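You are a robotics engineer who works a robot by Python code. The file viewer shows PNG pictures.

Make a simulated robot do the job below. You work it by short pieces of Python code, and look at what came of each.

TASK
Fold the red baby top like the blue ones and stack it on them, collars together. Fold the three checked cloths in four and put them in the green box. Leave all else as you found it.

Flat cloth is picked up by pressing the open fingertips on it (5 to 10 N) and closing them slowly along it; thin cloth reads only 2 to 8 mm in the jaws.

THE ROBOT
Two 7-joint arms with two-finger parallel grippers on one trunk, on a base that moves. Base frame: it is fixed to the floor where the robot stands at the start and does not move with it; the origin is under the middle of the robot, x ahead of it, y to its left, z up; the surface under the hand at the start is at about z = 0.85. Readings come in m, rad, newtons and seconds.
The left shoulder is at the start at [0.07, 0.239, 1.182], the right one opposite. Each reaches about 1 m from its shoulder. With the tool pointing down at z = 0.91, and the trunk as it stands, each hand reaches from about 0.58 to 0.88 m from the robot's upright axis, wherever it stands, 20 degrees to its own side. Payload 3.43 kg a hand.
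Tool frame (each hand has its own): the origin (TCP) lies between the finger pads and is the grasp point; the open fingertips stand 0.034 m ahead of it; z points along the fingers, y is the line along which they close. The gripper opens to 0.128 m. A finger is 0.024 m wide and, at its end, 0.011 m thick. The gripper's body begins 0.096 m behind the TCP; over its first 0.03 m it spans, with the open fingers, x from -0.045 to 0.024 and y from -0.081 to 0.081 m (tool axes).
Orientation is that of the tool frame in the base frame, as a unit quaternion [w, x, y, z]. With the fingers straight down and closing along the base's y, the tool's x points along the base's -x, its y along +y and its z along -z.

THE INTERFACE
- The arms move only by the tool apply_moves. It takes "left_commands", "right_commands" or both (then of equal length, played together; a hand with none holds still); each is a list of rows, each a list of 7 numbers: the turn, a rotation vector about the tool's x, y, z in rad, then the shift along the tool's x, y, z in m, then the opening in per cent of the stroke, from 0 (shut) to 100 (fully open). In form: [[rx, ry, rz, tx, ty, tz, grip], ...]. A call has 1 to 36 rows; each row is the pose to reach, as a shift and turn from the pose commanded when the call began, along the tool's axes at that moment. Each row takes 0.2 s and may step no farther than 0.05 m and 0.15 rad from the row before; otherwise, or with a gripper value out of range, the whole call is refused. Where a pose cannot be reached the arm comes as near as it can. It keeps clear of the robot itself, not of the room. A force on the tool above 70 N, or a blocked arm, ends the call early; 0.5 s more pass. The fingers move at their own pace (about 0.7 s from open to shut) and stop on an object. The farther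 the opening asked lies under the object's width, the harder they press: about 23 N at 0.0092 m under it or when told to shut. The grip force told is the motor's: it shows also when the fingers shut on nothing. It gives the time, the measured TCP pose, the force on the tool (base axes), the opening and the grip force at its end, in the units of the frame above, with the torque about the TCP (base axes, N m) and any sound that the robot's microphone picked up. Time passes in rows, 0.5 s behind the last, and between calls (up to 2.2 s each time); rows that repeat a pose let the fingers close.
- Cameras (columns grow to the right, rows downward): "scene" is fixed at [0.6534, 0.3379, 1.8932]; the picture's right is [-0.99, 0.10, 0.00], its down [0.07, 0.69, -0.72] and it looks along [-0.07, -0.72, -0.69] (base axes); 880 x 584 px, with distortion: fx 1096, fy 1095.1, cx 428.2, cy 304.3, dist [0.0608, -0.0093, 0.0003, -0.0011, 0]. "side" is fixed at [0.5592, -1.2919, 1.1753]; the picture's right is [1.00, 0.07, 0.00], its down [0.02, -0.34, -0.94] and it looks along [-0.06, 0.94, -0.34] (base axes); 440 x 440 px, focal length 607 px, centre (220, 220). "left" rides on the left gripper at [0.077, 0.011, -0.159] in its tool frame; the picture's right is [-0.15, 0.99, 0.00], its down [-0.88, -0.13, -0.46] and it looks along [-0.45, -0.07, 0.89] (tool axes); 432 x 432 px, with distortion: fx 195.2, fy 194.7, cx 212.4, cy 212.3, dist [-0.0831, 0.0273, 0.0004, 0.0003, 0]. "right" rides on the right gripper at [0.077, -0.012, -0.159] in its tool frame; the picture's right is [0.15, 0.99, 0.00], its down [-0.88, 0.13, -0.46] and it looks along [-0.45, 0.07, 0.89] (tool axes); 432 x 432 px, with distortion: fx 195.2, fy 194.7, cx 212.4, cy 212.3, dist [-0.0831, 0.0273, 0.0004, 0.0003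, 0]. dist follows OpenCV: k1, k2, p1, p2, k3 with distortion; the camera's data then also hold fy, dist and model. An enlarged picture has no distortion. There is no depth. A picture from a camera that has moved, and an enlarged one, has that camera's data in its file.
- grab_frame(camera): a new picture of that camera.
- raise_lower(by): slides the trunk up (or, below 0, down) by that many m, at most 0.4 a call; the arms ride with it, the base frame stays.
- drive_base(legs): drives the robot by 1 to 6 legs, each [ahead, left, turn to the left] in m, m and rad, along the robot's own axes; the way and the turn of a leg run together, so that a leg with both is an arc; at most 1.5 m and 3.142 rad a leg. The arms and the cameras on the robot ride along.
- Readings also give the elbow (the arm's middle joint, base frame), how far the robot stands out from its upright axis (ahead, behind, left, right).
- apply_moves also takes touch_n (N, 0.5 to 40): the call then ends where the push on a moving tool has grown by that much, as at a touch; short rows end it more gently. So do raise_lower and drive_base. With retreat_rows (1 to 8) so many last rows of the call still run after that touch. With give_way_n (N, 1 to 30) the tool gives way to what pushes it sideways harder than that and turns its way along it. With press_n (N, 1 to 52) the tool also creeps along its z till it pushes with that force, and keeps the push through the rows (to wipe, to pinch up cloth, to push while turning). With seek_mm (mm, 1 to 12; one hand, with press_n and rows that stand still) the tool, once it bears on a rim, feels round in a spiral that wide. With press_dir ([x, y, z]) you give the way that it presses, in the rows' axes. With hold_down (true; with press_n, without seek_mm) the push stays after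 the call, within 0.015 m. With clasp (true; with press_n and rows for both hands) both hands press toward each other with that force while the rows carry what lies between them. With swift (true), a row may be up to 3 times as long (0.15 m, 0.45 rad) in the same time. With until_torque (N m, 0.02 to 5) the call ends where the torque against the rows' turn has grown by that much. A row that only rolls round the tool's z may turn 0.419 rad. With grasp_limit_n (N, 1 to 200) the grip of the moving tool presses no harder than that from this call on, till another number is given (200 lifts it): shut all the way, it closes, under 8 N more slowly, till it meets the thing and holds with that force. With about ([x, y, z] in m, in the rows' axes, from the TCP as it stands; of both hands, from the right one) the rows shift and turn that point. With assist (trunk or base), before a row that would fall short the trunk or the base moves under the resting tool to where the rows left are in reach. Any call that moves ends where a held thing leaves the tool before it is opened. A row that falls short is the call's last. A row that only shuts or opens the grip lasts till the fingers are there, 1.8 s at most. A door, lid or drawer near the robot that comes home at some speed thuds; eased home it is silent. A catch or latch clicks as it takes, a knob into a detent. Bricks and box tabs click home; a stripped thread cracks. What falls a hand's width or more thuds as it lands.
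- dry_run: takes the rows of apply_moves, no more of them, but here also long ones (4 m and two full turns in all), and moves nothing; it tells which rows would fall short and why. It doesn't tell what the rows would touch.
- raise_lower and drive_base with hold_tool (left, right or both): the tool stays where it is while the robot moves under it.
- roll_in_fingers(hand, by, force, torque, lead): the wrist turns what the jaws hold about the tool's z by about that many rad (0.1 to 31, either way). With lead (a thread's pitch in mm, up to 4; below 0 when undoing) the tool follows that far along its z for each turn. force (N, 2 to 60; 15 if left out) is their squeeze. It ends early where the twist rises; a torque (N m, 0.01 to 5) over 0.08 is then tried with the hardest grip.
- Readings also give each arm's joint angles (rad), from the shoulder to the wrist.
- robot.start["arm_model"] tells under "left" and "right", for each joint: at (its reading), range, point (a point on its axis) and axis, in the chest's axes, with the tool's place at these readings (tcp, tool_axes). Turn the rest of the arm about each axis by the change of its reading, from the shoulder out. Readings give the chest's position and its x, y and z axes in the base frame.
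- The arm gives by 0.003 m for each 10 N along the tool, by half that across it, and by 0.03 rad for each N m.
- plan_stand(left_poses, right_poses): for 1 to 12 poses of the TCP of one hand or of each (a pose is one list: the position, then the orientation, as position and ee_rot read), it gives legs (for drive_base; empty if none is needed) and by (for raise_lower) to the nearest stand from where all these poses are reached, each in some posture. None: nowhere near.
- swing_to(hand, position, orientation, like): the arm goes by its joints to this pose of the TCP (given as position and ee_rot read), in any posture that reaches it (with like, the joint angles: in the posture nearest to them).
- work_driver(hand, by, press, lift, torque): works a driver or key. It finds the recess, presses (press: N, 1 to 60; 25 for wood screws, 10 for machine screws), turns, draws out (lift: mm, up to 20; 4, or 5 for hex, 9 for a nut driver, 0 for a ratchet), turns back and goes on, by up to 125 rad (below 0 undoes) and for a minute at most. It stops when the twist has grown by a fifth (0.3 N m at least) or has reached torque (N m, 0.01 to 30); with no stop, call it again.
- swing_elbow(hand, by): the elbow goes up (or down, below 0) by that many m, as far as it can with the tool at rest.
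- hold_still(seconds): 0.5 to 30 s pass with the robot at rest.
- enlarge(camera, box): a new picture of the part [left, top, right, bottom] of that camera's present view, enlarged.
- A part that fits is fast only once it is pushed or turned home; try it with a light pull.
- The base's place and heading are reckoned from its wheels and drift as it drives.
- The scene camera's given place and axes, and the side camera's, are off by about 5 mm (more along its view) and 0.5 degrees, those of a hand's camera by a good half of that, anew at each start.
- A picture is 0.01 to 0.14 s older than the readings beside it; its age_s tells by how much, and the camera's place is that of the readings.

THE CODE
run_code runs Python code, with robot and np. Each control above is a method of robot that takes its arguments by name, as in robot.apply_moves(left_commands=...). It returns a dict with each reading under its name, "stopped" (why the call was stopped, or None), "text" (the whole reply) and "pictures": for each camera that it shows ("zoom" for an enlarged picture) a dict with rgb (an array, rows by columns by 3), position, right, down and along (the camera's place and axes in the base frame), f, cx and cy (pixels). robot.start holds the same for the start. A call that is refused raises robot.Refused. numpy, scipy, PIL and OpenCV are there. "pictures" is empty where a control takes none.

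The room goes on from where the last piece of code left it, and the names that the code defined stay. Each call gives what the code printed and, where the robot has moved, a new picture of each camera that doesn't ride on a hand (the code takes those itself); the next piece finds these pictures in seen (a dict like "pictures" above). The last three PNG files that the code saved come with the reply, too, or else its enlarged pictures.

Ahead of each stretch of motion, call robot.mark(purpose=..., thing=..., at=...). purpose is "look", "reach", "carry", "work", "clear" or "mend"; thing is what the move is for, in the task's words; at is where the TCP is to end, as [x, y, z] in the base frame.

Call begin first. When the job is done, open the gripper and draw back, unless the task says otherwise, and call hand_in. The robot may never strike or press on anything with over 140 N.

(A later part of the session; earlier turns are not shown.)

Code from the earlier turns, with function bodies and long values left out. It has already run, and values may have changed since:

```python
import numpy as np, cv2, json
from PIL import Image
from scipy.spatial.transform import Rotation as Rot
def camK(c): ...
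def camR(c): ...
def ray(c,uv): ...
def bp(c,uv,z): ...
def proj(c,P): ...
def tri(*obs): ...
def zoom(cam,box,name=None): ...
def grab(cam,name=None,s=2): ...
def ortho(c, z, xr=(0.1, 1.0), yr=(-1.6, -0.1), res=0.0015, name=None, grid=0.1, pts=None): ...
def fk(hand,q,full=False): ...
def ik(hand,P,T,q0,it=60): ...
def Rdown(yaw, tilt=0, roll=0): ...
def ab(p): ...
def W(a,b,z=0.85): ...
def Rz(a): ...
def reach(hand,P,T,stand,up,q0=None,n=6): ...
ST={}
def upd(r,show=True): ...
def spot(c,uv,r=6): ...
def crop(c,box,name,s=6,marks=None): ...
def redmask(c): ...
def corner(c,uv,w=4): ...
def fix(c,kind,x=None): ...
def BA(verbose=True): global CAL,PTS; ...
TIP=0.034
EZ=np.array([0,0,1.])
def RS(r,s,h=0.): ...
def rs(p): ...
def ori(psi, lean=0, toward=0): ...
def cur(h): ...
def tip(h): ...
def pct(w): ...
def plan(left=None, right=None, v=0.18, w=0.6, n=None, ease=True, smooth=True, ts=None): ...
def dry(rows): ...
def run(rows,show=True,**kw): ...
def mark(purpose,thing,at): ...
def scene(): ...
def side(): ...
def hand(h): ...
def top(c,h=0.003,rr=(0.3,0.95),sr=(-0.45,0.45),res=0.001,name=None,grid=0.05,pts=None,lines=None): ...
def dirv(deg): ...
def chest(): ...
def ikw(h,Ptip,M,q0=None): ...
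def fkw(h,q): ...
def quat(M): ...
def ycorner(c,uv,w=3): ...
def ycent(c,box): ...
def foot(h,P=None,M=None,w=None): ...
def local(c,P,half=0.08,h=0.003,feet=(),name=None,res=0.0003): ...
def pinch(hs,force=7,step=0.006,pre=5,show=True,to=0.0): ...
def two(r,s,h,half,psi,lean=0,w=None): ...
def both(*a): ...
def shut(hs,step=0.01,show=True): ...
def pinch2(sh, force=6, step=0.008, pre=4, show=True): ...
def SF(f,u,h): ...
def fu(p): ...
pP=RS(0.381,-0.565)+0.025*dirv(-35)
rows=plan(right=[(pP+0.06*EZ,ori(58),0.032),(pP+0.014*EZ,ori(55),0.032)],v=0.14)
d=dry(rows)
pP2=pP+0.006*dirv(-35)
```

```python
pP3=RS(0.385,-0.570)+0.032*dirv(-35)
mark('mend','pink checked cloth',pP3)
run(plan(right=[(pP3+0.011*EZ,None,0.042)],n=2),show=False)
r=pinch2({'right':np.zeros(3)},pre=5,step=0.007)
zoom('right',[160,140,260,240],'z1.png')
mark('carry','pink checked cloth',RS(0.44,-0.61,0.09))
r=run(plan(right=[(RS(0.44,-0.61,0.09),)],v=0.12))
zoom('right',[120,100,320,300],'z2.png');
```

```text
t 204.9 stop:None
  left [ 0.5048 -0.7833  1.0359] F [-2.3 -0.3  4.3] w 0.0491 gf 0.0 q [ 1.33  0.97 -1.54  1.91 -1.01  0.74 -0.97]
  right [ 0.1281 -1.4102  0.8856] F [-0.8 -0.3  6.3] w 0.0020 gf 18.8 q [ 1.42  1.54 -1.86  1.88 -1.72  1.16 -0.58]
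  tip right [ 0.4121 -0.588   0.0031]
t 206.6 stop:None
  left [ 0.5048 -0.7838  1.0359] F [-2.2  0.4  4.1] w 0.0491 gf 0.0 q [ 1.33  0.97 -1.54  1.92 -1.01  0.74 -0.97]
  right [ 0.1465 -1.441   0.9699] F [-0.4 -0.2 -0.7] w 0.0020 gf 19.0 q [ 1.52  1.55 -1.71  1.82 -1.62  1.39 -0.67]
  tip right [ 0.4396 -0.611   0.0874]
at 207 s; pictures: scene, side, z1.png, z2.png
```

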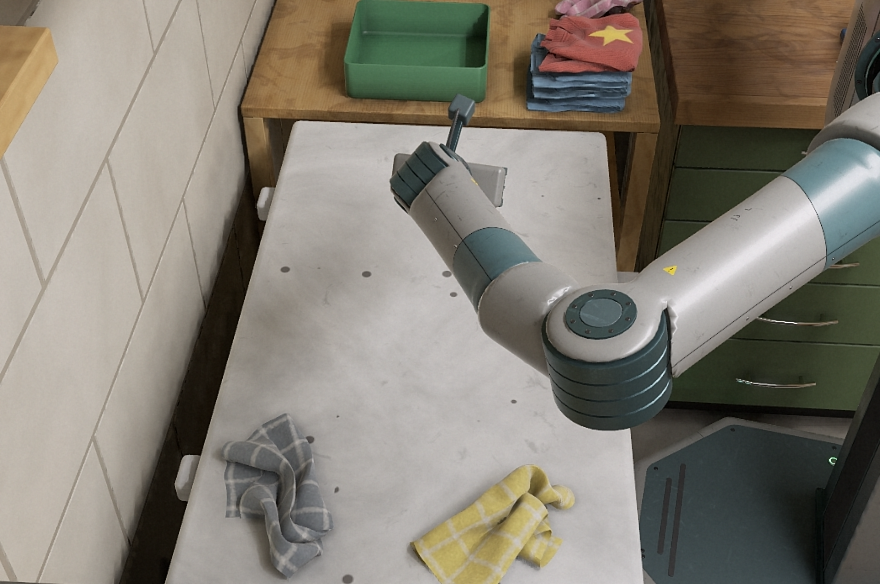

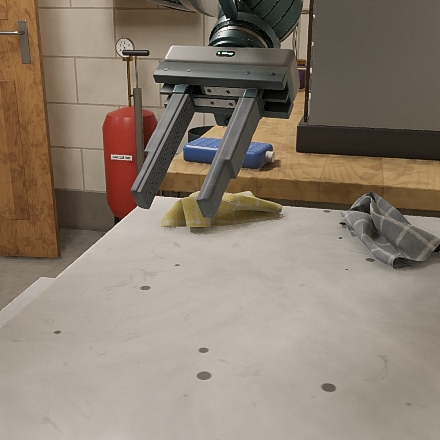

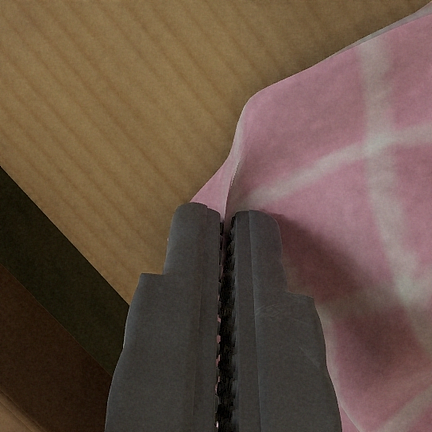

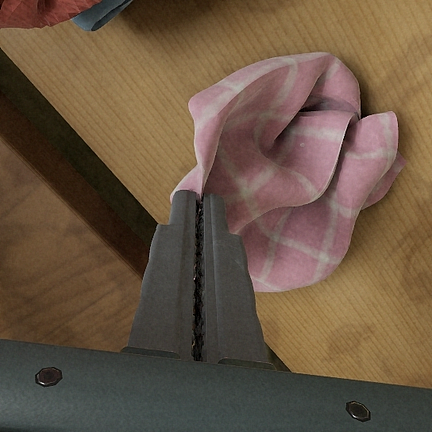

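```python
rows=plan(right=[(RS(0.48,-0.63,0.30),ori(62,10,-20)),(RS(0.52,-0.58,0.44),ori(70,28,0)),(RS(0.57,-0.36,0.46),ori(80,32,35)),(RS(0.60,-0.14,0.42),ori(90,32,70)),(RS(0.60,-0.09,0.37),ori(90,30,80))],v=0.18)
d=dry(rows)
if 'every row' in d['text']:
    mark('carry','pink checked cloth',RS(0.60,-0.09,0.37)); r=run(rows);print(rs(ST['right_elbow']))
grab('left','l.png');grab('right','r.png');
```

```text
rows 27 | every row is in reach
t 213.0 stop:None
  left [ 0.5057 -0.7823  1.0357] F [-3.1 -1.1  3.8] w 0.0491 gf 0.1 q [ 1.34  0.98 -1.54  1.92 -1.01  0.74 -0.97]
  right [ 0.4602 -1.0156  1.2505] F [-0.5 -0.1  0. ] w 0.0020 gf 18.8 q [ 1.77  0.72 -1.36  1.81 -1.21  1.35 -0.43]
  tip right [ 0.5976 -0.0887  0.3726]
[ 0.4042 -0.4993  0.5045]
at 214 s; pictures: scene, side, l.png, r.png
```

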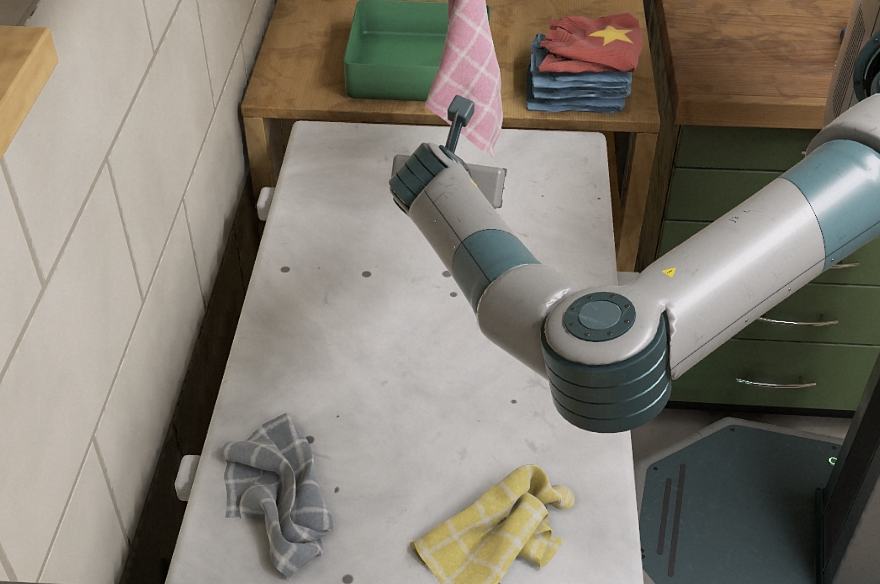

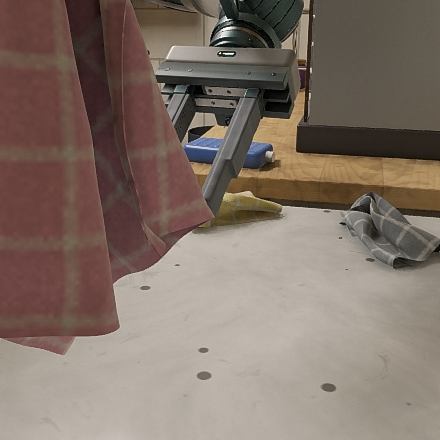

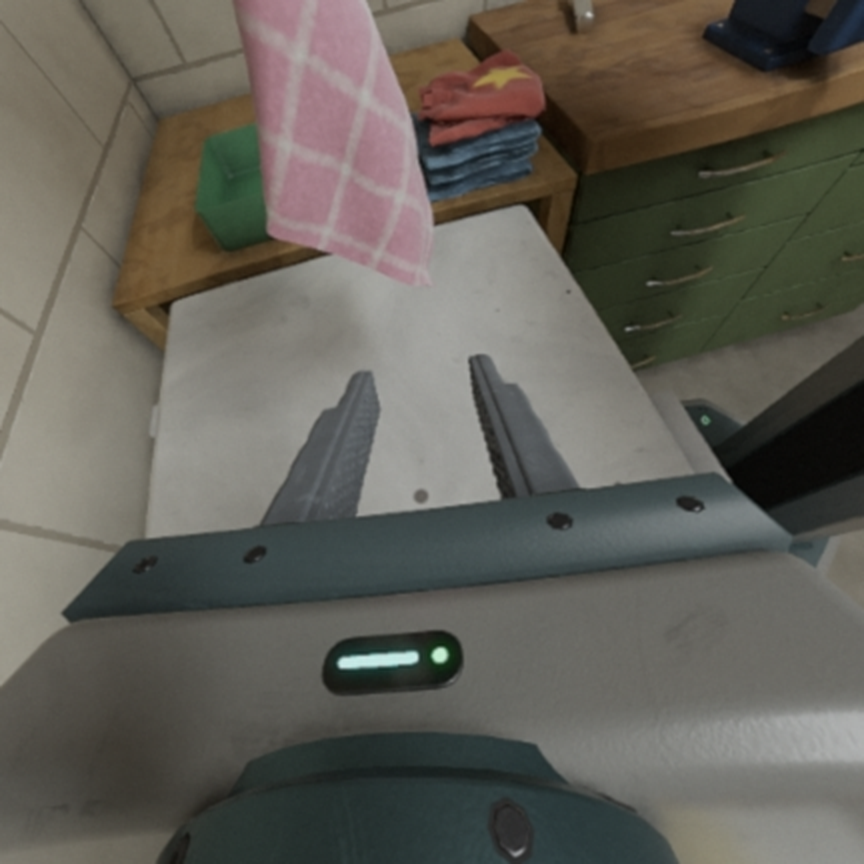

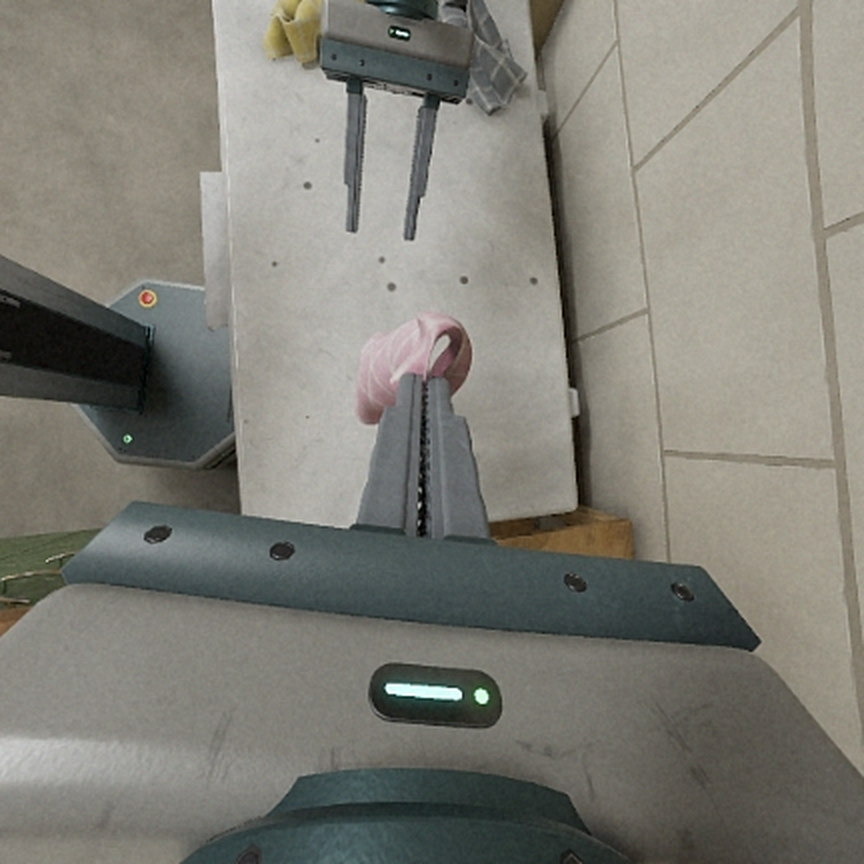

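```python
zs=fix(zoom('scene',[380,0,560,170],'z1.png'),'scene');zl=fix(zoom('left',[90,0,250,160],'z2.png'),'left');Dx=side()
Image.fromarray(cv2.convertScaleAbs(cv2.resize(Dx['rgb'][0:400,0:300],None,fx=2,fy=2,interpolation=cv2.INTER_CUBIC),alpha=1.6)).save('z3.png')
Sx=scene();Lx=hand('left')
for n,obs in [('far corner',[(Sx,(426,107)),(Dx,(213,217))]),('far corner',[(Lx,(134,118)),(Dx,(213,217))]),('bottom',[(Sx,(493,155)),(Dx,(65,354)),(Lx,(214,143))])]:
    X,e=tri(*obs);print(n,rs(X),e,np.linalg.norm(X-tip('right')))
```

```text
far corner [0.6444 0.001  0.1993] [0.0005, 0.0005] 0.20066580300281192
far corner [ 0.6469 -0.0003  0.2   ] [0.0012, 0.0012] 0.20006710616050338
bottom [ 0.5565 -0.042   0.1047] [0.0013, 0.0001, 0.0013] 0.2750225281279169
at 216 s; pictures: z1.png, z2.png, z3.png
```

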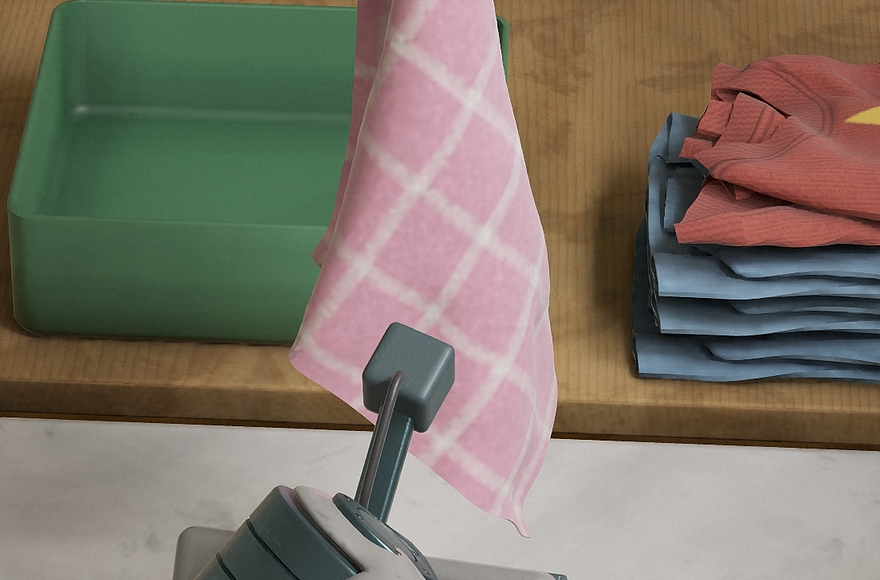

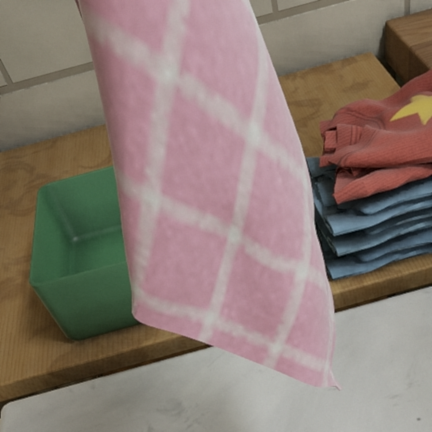

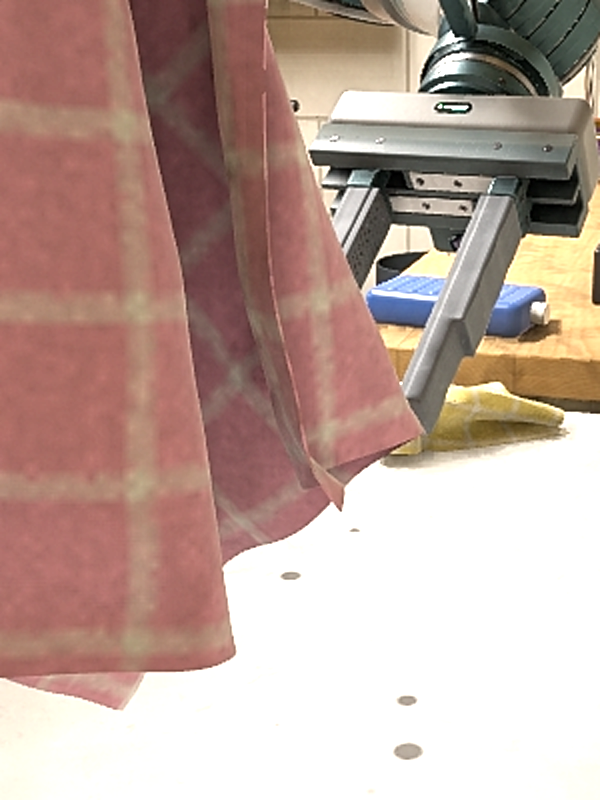

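```python
XA,e=tri((zs,(318,264)),(Dx,(171,254)));print('A',rs(XA),e,np.linalg.norm(XA-tip('right')))
XA2,e=tri((zs,(313,255)),(Dx,(155,232)));print('A2',rs(XA2),e)
T0=tip('right');Q=Rz(np.radians(-135));T1=RS(0.62,-0.08,0.37)
print('after',rs(T1+Q@(XA-T0)))
rows=plan(right=[(T1,ori(-45,24,-55))],left=[(RS(0.47,0.10,0.19),ori(-55,62,-55),0.045)],w=0.65)
dry(rows);
```

```text
A [ 0.6514 -0.0673  0.203 ] [0.0015, 0.0015] 0.17917755466335034
A2 [ 0.6472 -0.0643  0.2118] [0.0042, 0.0042]
after [ 0.5971 -0.1332  0.2004]
rows 20 | left hand would fall short: row 18, 19, 20 (row 18: joint 4 at its end (1 is at the shoulder); short by 0.004 m and 0.017 rad; the last pose is in reach with the trunk moved by 0.05 m; with assist the robot looks for a place from which the rows are in reach)
at 216 s; pictures: scene, side
```

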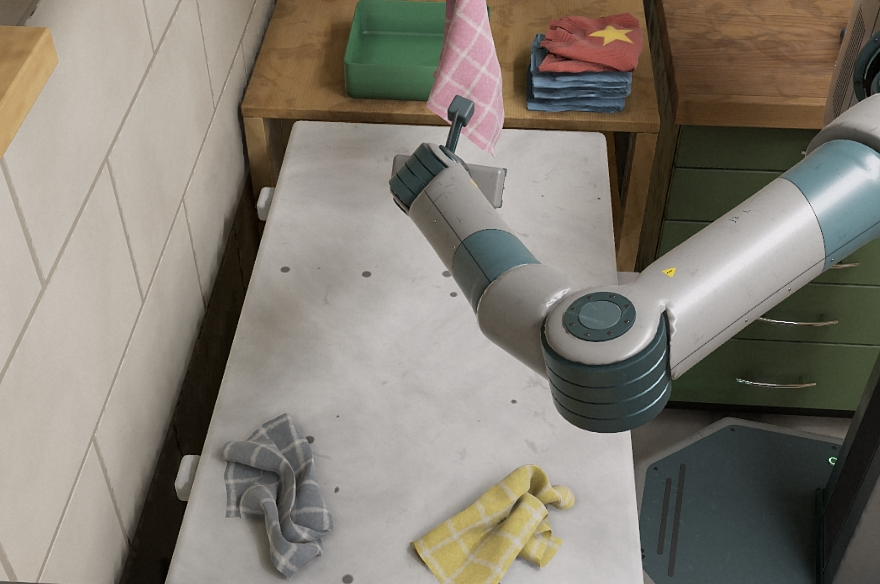

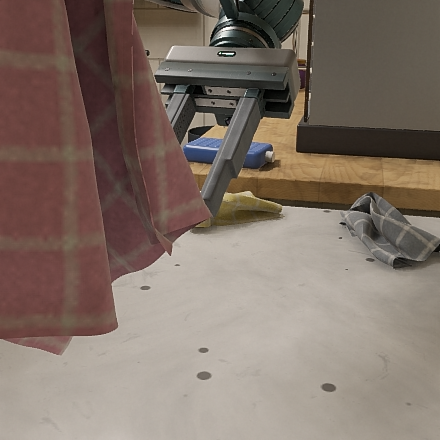

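```python
T1=RS(0.63,-0.06,0.37)
rows=plan(right=[(RS(0.615,-0.075,0.37),ori(15,26,5)),(T1,ori(-60,22,-70))],left=[(RS(0.54,0.08,0.19),ori(-76,62,-76),0.045),(RS(0.53,0.04,0.20),ori(-64,68,-64),0.04)],w=0.65)
d=dry(rows)
if 'every row' in d['text']:
    mark('reach','pink checked cloth second corner',RS(0.53,0.04,0.20)); r=run(rows);print(rs(ST['left_elbow']))
grab('left','l.png');grab('right','r.png');
```

```text
rows 22 | every row is in reach
t 221.9 stop:None
  left [ 0.4428 -0.8267  1.0617] F [-2.2 -0.5  4.3] w 0.0402 gf 0.1 q [ 1.08  1.   -1.39  2.34 -2.36  0.44  0.47]
  right [ 0.5078 -0.9731  1.25  ] F [-0.3  0.1 -0.3] w 0.0020 gf 18.5 q [ 2.1   0.15 -1.83  1.46 -1.29  1.76  2.24]
  tip left [0.5292 0.0385 0.2005]
  tip right [ 0.6299 -0.0615  0.37  ]
[0.2994 0.58   0.3115]
at 222 s; pictures: scene, side, l.png, r.png
```

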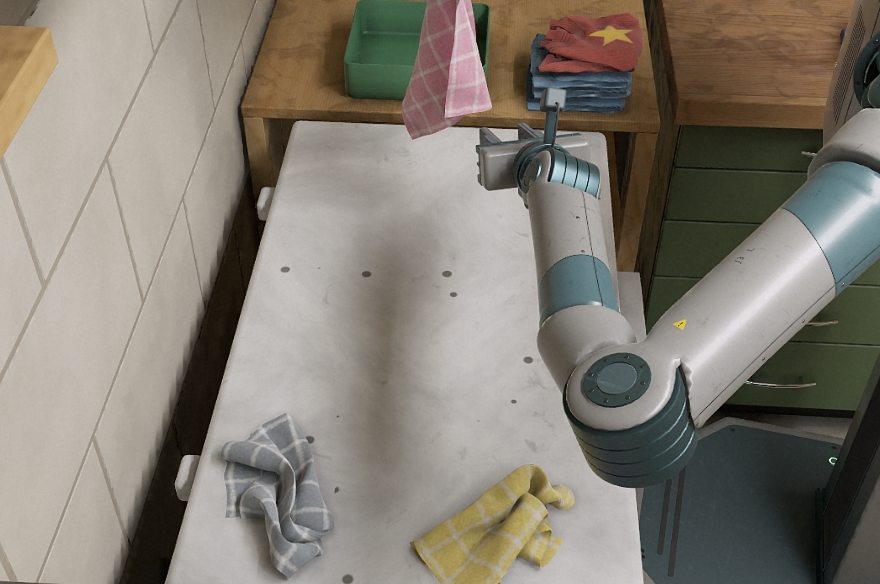

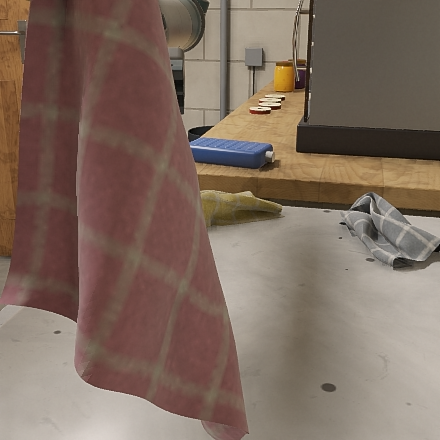

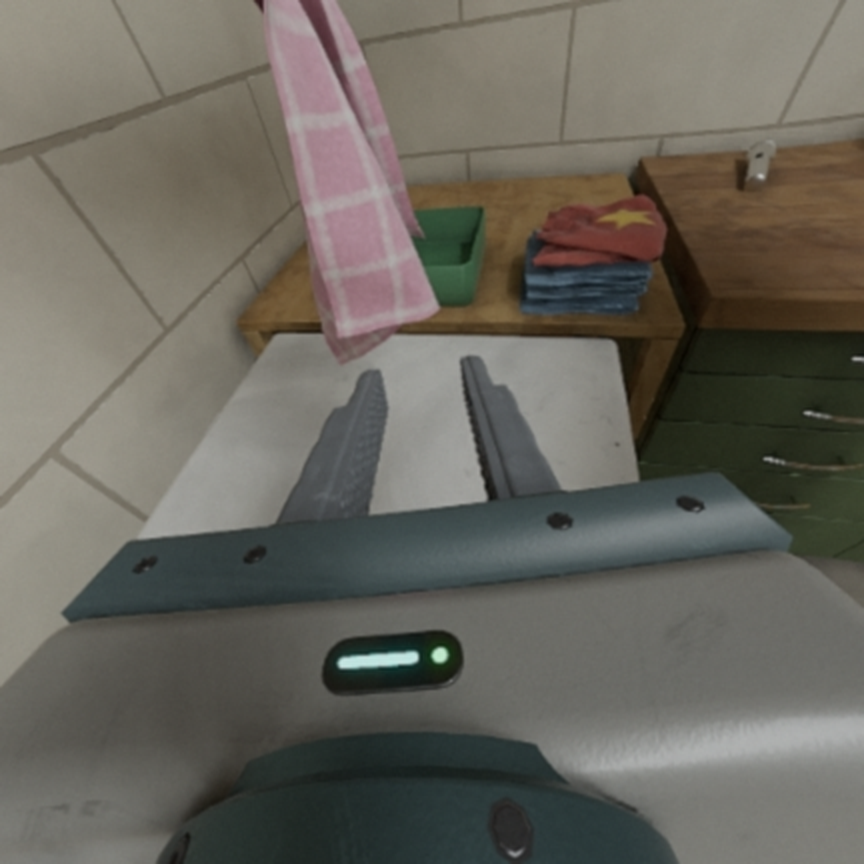

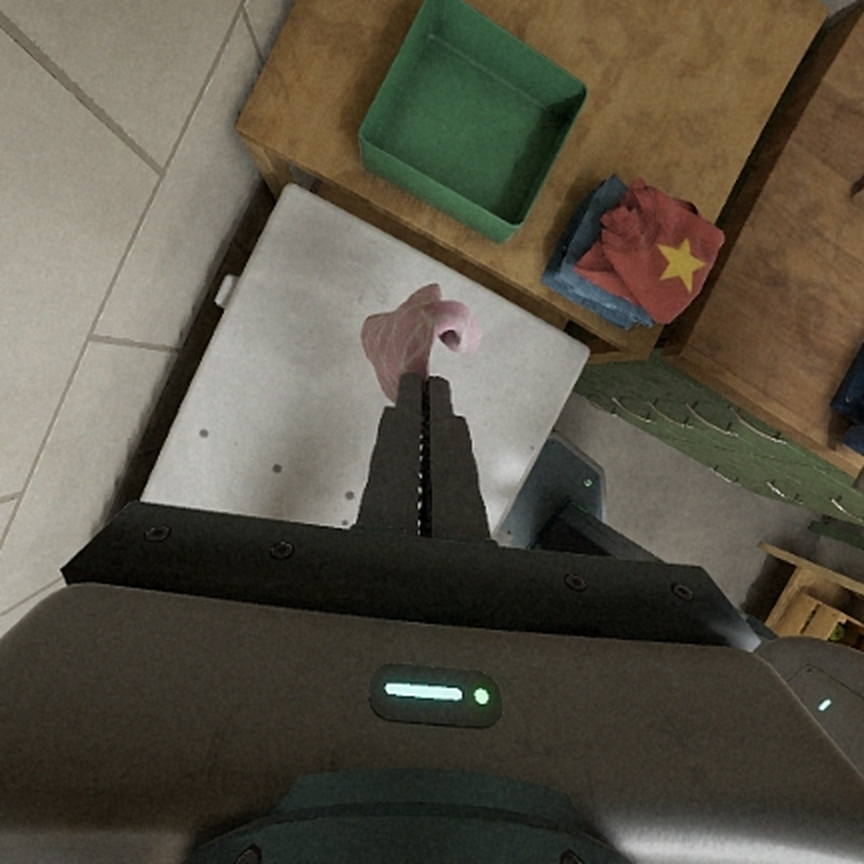

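```python
zs=fix(zoom('scene',[380,0,560,170],'z1.png'),'scene');zl=fix(zoom('left',[130,60,260,190],'z2.png'),'left');Dx=side();zd=fix(zoom('side',[0,160,160,400],'z3.png'),'side')
Sx=scene();Lx=hand('left');Rx=hand('right')
for n,obs in [('A',[(Lx,(212,118.5)),(Dx,(3,302))]),('B',[(Lx,(219,154)),(Sx,(491,108))]),('Bfold',[(Lx,(168,169)),(Sx,(445,116))])]:
    X,e=tri(*obs);print(n,rs(X),e,np.linalg.norm(X-tip('right')))
```

```text
A [ 0.6029 -0.1347  0.1979] [0.0014, 0.0014] 0.18889506277709156
B [ 0.5671 -0.0708  0.169 ] [0.0033, 0.0033] 0.21077769263081333
Bfold [ 0.6188 -0.0072  0.1835] [0.0003, 0.0003] 0.19450776523998187
at 223 s; pictures: z1.png, z2.png, z3.png
```

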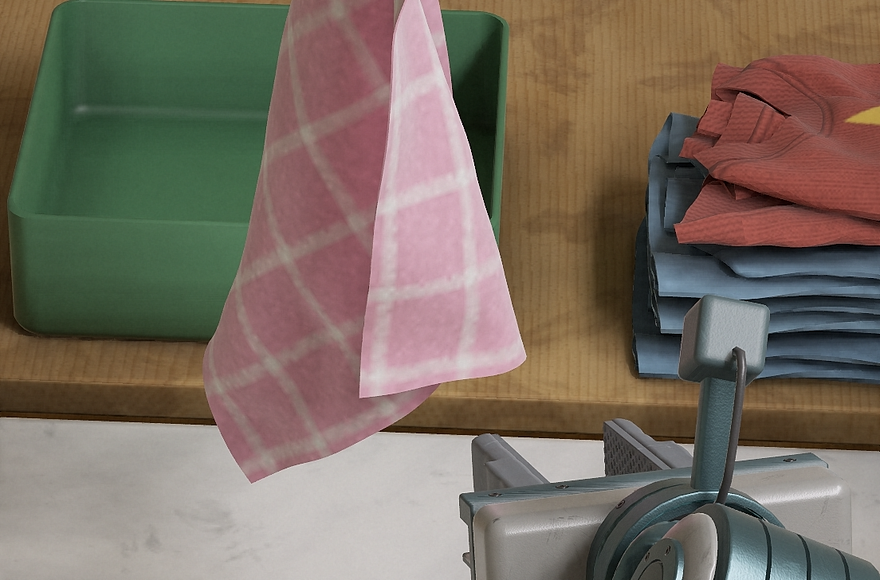

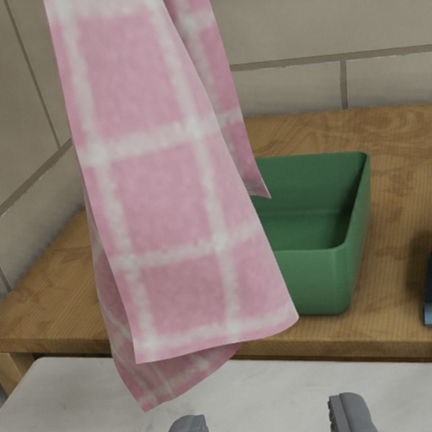

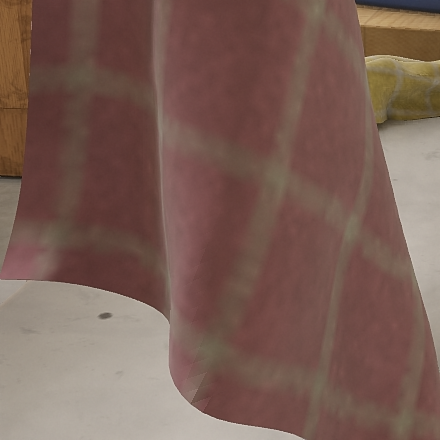

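```python
MG=ori(-108,82,-108);pG=RS(0.604,-0.030,0.197);ax=MG[:,2]
rows=plan(left=[(pG-0.065*ax,ori(-104,80,-104),0.045),(pG,MG,0.045)],v=0.1)
d=dry(rows)
if 'every row' in d['text']:
    mark('reach','pink checked cloth second corner',pG); r=run(rows);print(rs(ST['left_elbow']))
zoom('left',[130,70,300,240],'z2.png');zoom('scene',[380,20,560,190],'z1.png');
```

```text
rows 11 | every row is in reach
t 226.5 stop:None
  left [ 0.5144 -0.921   1.0505] F [-3.1  0.   6.1] w 0.0433 gf 0.1 q [ 1.69  0.39 -2.4   1.35 -2.59 -1.13  0.83]
  right [ 0.5076 -0.9733  1.2501] F [ 0.9  0.5 -0.5] w 0.0020 gf 19.0 q [ 2.1   0.15 -1.83  1.46 -1.29  1.76  2.25]
  tip left [ 0.604  -0.0303  0.1972]
[0.4728 0.3823 0.4535]
at 227 s; pictures: scene, side, z2.png, z1.png
```

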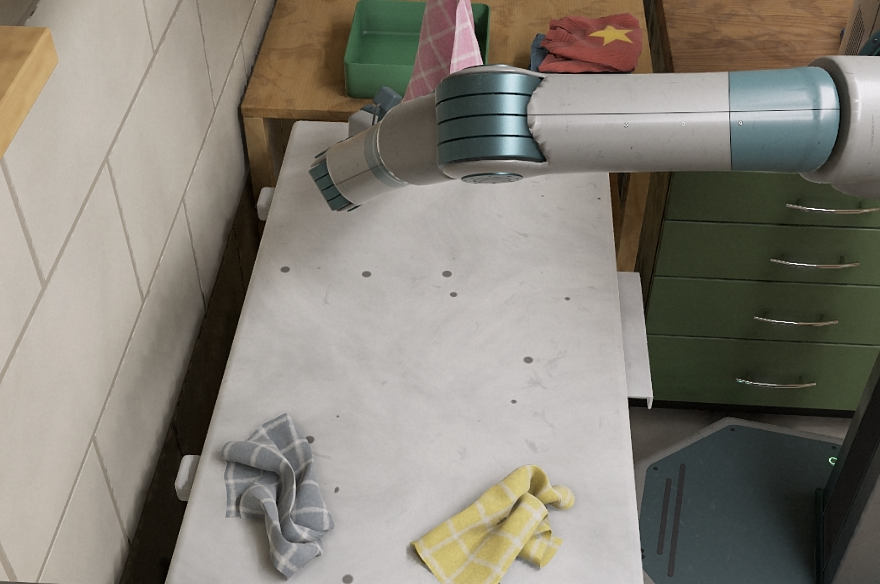

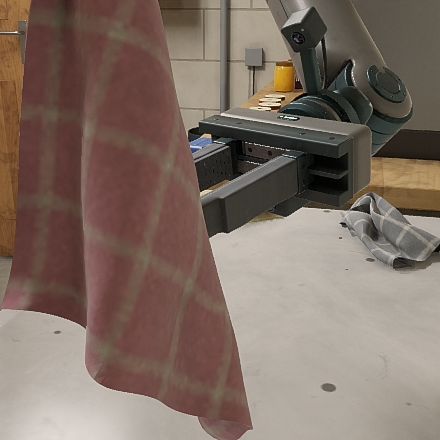

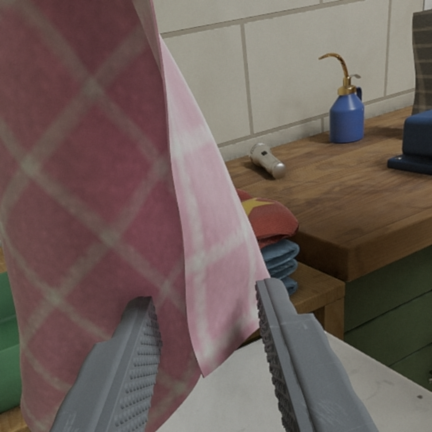

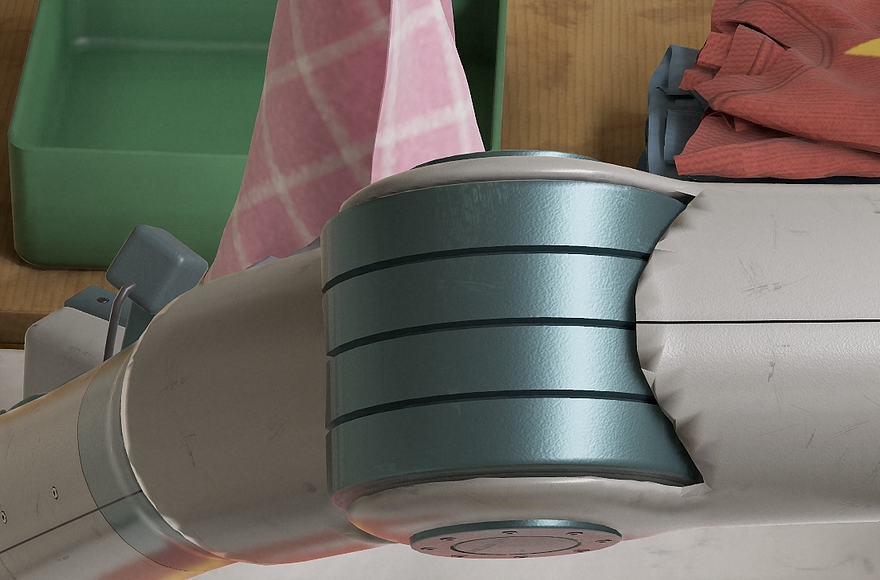

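```python
mark('work','pink checked cloth',pG)
r=shut(['left'],step=0.015)
zoom('left',[130,70,300,240],'z2.png')
print(np.linalg.norm(tip('left')-tip('right')))
def spread(mid,half=0.09,rr=0.70,ss=0.02,hh=0.245):
    return plan(left=[mid,(RS(0.64,ss+0.04,hh-0.02),ori(-80,45,-70)),(RS(rr,ss+half,hh),ori(-90,20,-55))],
       right=[(RS(0.63,-0.075,0.355),ori(-65,15,-60)),(RS(0.65,ss-0.10,hh+0.075),ori(-80,8,30)),(RS(rr,ss-half,hh),ori(-90,24,60))],v=0.12,w=0.55)
for hd in (-80,-65):
    rows=spread((RS(0.60,-0.01,0.2),ori(hd,75,hd)));dry(rows)
```

```text
t 237.8 stop:None
  left [ 0.5144 -0.9209  1.0503] F [-2.7  0.   5.7] w 0.0020 gf 2.1 q [ 1.68  0.39 -2.4   1.34 -2.59 -1.14  0.83]
  right [ 0.5076 -0.9734  1.25  ] F [ 0.6  0.3 -0.4] w 0.0020 gf 19.0 q [ 2.1   0.15 -1.83  1.46 -1.29  1.76  2.24]
  tip left [ 0.6039 -0.0302  0.1971]
0.17766437221136988
rows 16 | left hand would fall short: row 11, 12, 13, 14, 15, 16 (row 11: joint 3, 5 at its end (1 is at the shoulder); short by 0.016 m and 0.105 rad; another posture of the arm reaches the last pose; with assist the robot looks for a place from which the rows are in reach)
rows 19 | every row is in reach
at 238 s; pictures: scene, side, z2.png
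```

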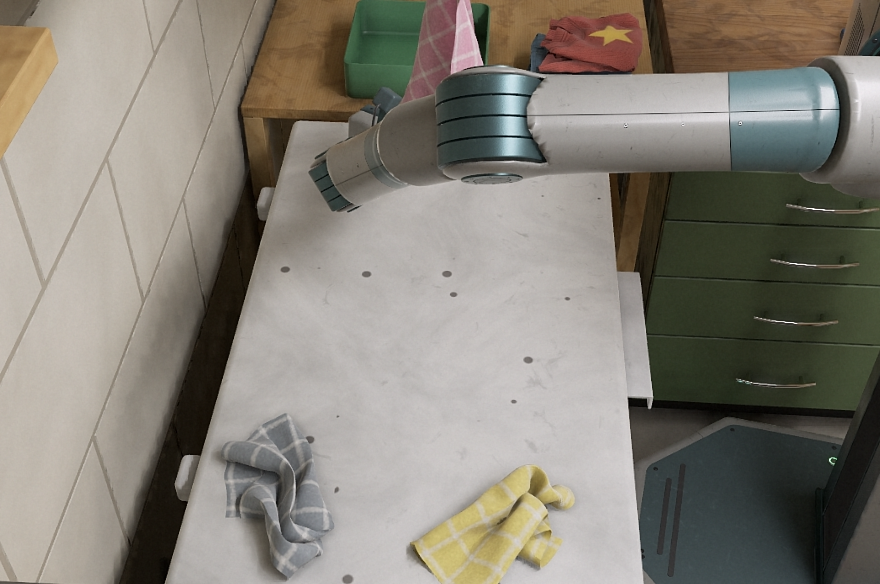

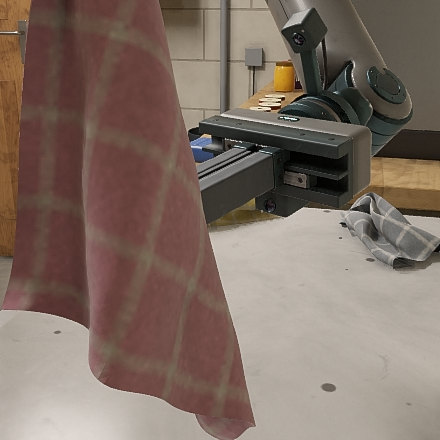

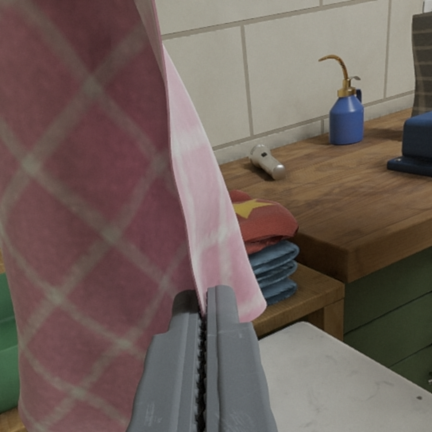

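```python
def gap(rows):
    o=[]
    for h in ('left','right'):
        p,M=cur(h);a=np.array(rows[h+'_commands']);Mi=M@Rot.from_rotvec(a[:,:3]).as_matrix();o.append(p+a[:,3:6]@M.T+TIP*Mi[:,:,2])
    return np.linalg.norm(o[0]-o[1],axis=1)
rows=spread((RS(0.60,-0.01,0.2),ori(-65,75,-65)),half=0.088,rr=0.71,hh=0.24);print(gap(rows).round(3));d=dry(rows)
if 'every row' in d['text']:
    mark('work','pink checked cloth',RS(0.71,0.108,0.24)); r=run(rows);print(rs(ST['left_elbow']))
grab('left','l.png');grab('right','r.png');
```

```text
[0.178 0.177 0.177 0.176 0.175 0.173 0.172 0.171 0.169 0.168 0.167 0.168
 0.169 0.17  0.17  0.17  0.172 0.174 0.176]
rows 19 | every row is in reach
t 243.2 stop:None
  left [ 0.6365 -0.8414  1.1215] F [-1.8 -0.6  0.3] w 0.0020 gf 2.5 q [ 1.79  0.58 -1.74  1.58 -1.41  1.18 -0.58]
  right [ 0.5714 -1.0269  1.1195] F [-0.5  0.4 -0.3] w 0.0020 gf 18.8 q [ 1.78  0.54 -1.74  1.58 -1.38  1.09  2.59]
  tip left [0.71   0.1079 0.241 ]
  tip right [ 0.7101 -0.0674  0.2399]
[0.4366 0.4459 0.5065]
at 243 s; pictures: scene, side, l.png, r.png
```

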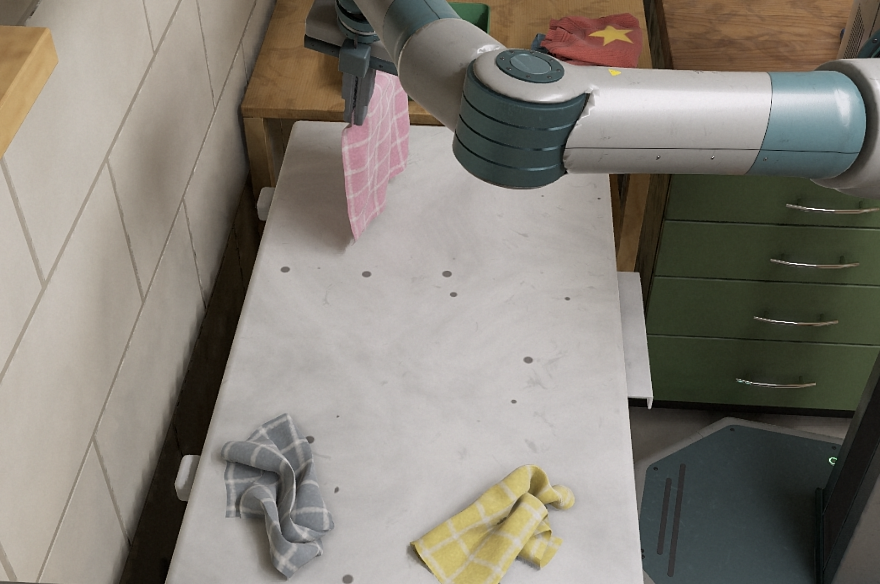

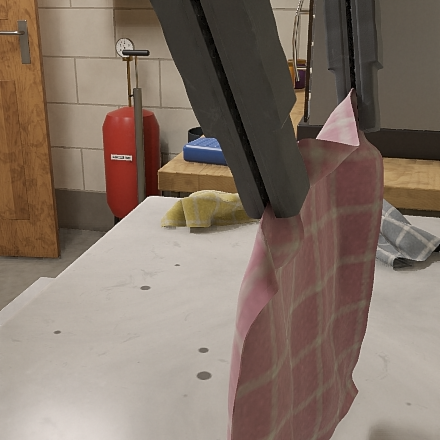

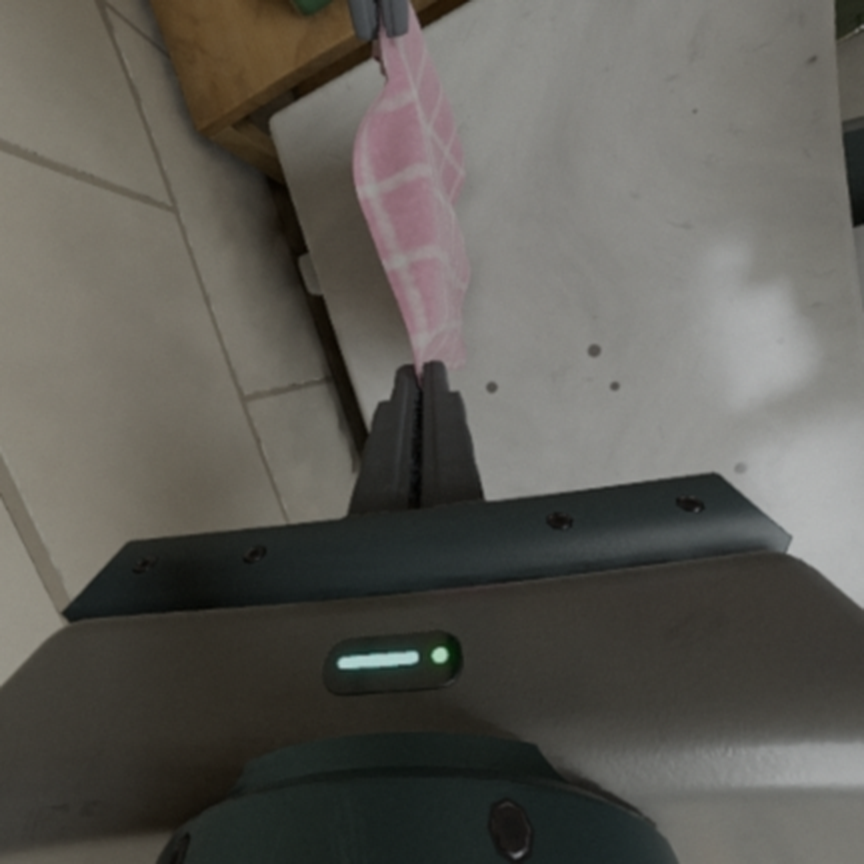

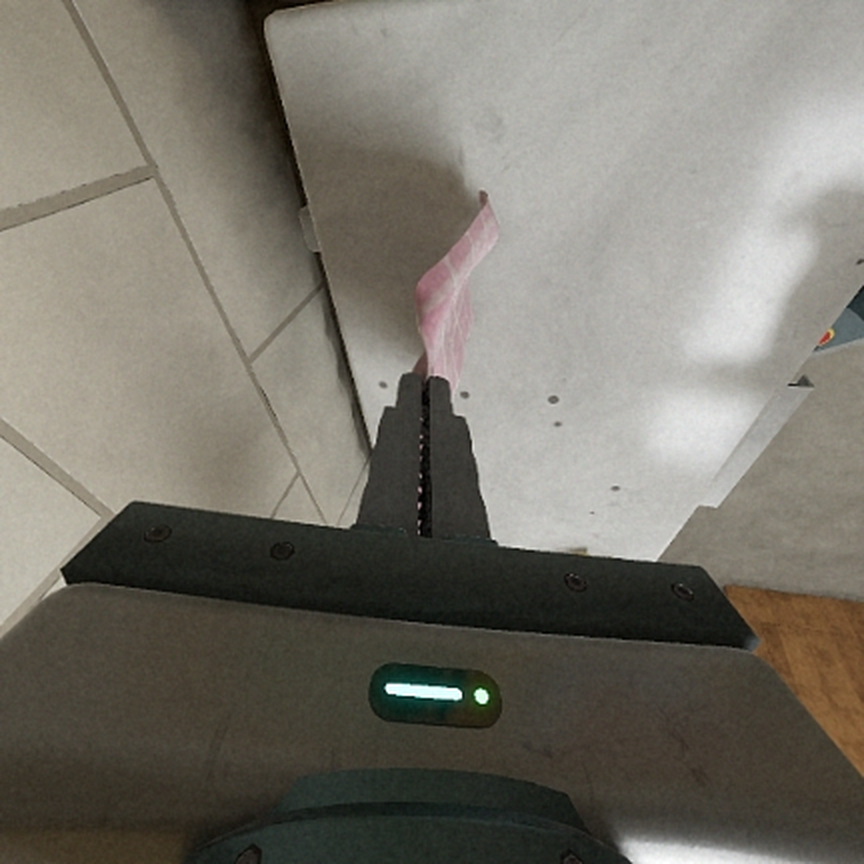

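```python
def lean2(psi,inw,fwd):
    # fingers lean `inw` deg toward +s and `fwd` deg toward +r
    return ori(psi,float(np.hypot(inw,fwd)),float(np.degrees(np.arctan2(inw,fwd))))
def pair(r,h,fwd,s=0.02,half=0.088,inw=18,psi=(-90,-90),w=None,dr=(0,0),dh=(0,0)):
    return (RS(r+dr[0],s+half,h+dh[0]),lean2(psi[0],-inw,fwd),w),(RS(r+dr[1],s-half,h+dh[1]),lean2(psi[1],inw,fwd),w)
rows=plan(**both(pair(0.715,0.205,12),pair(0.66,0.165,15),pair(0.585,0.10,18),pair(0.535,0.062,18)),v=0.12);d=dry(rows)
if 'every row' in d['text']:
    mark('work','pink checked cloth',RS(0.535,0.108,0.062)); r=run(rows)
Lx=hand('left');Sx=scene();top(Lx,0.002,rr=(0.45,0.8),sr=(-0.2,0.2),res=0.0006,name='a.png');top(Sx,0.002,rr=(0.45,0.8),sr=(-0.2,0.2),res=0.0006,name='c.png');grab('right','r.png');
```

```text
rows 13 | every row is in reach
t 246.3 stop:None
  left [ 0.4679 -0.7815  0.9414] F [-0.7 -1.   0.8] w 0.0020 gf 2.1 q [ 1.53  0.75 -1.92  2.24 -2.18  0.99  0.1 ]
  right [ 0.4036 -0.9662  0.9413] F [ 1.   0.4 -1.2] w 0.0020 gf 18.7 q [ 1.01  0.65 -1.26  2.22 -2.23  1.43  3.01]
  tip left [0.5346 0.1076 0.0622]
  tip right [ 0.5351 -0.0671  0.0621]
at 246 s; pictures: scene, side, a.png, c.png, r.png
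```

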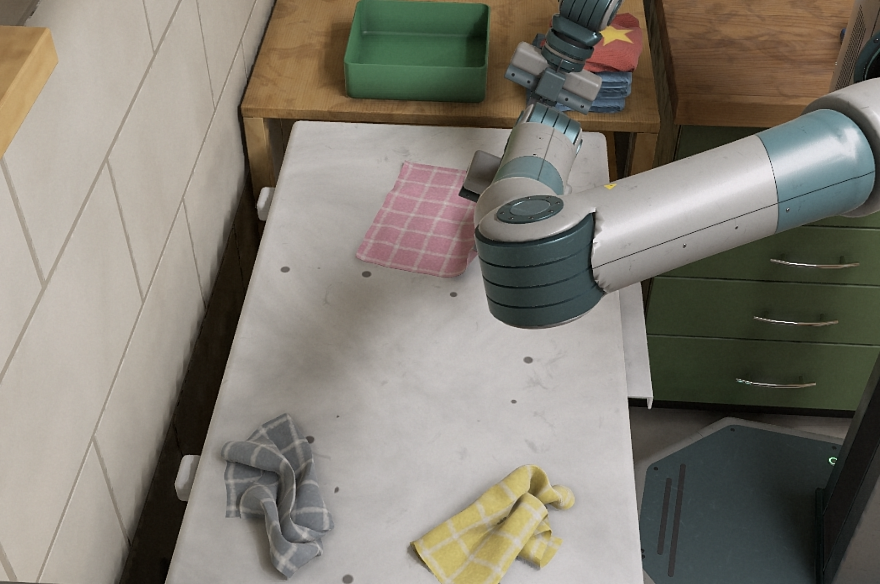

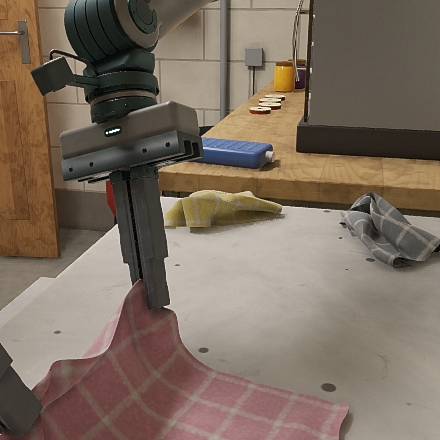

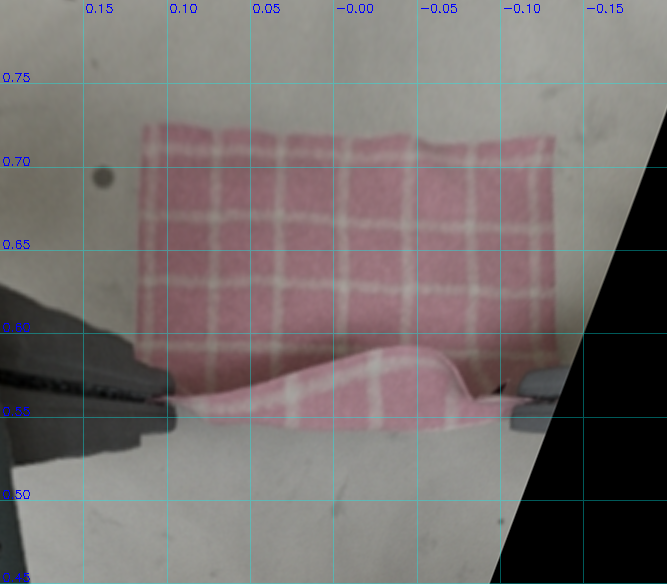

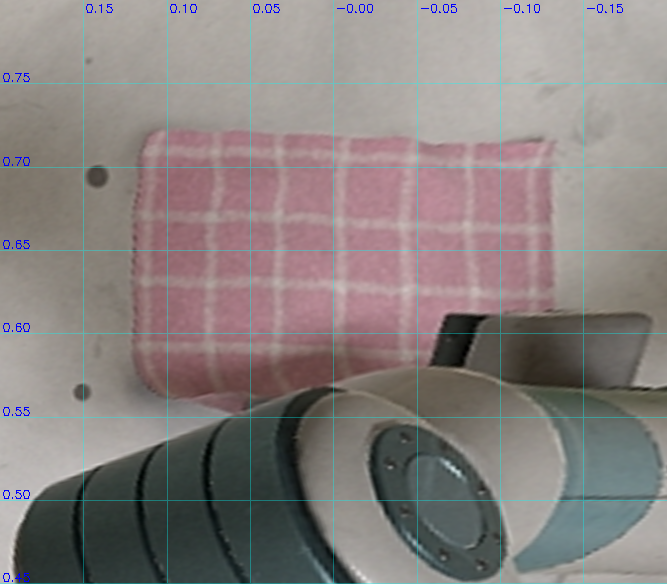

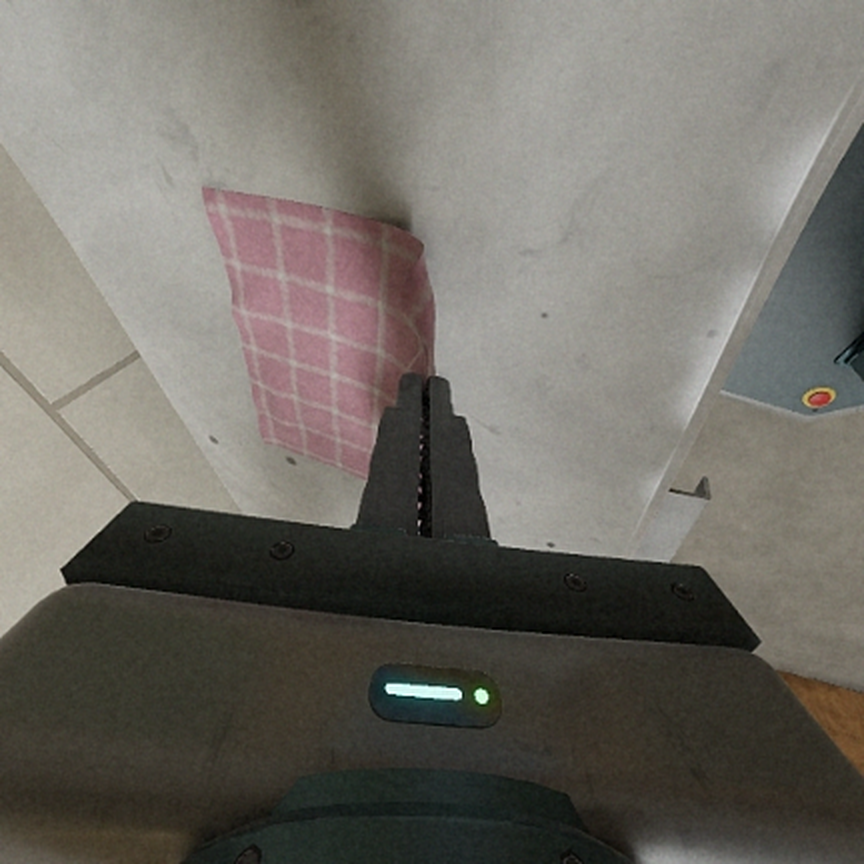

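```python
def LR(l,r_,fwd,inw=16,psi=(-90,-90),w=None):
    return (RS(*l),lean2(psi[0],-inw,fwd),w),(RS(*r_),lean2(psi[1],inw,fwd),w)
rows=plan(**both(LR((0.575,0.108,0.078),(0.57,-0.078,0.07),8),LR((0.63,0.107,0.075),(0.62,-0.085,0.066),-6),LR((0.675,0.106,0.045),(0.66,-0.088,0.04),-20,12),LR((0.692,0.106,0.018),(0.675,-0.089,0.018),-28,10)),v=0.1);d=dry(rows)
if 'every row' in d['text']:
    mark('work','pink checked cloth',RS(0.692,0.106,0.018)); r=run(rows)
Lx=hand('left');Sx=scene();top(Lx,0.004,rr=(0.5,0.8),sr=(-0.2,0.2),res=0.0006,name='a.png');zoom('scene',[330,140,490,290],'z1.png');grab('right','r.png');
```

```text
rows 11 | left hand would fall short: row 11 (row 11: the arm is stretched; short by 0.004 m and 0.017 rad; the last pose is in reach with the trunk moved by -0.05 m; with assist the robot looks for a place from which the rows are in reach)
at 246 s; pictures: scene, side, a.png, z1.png, r.png
```

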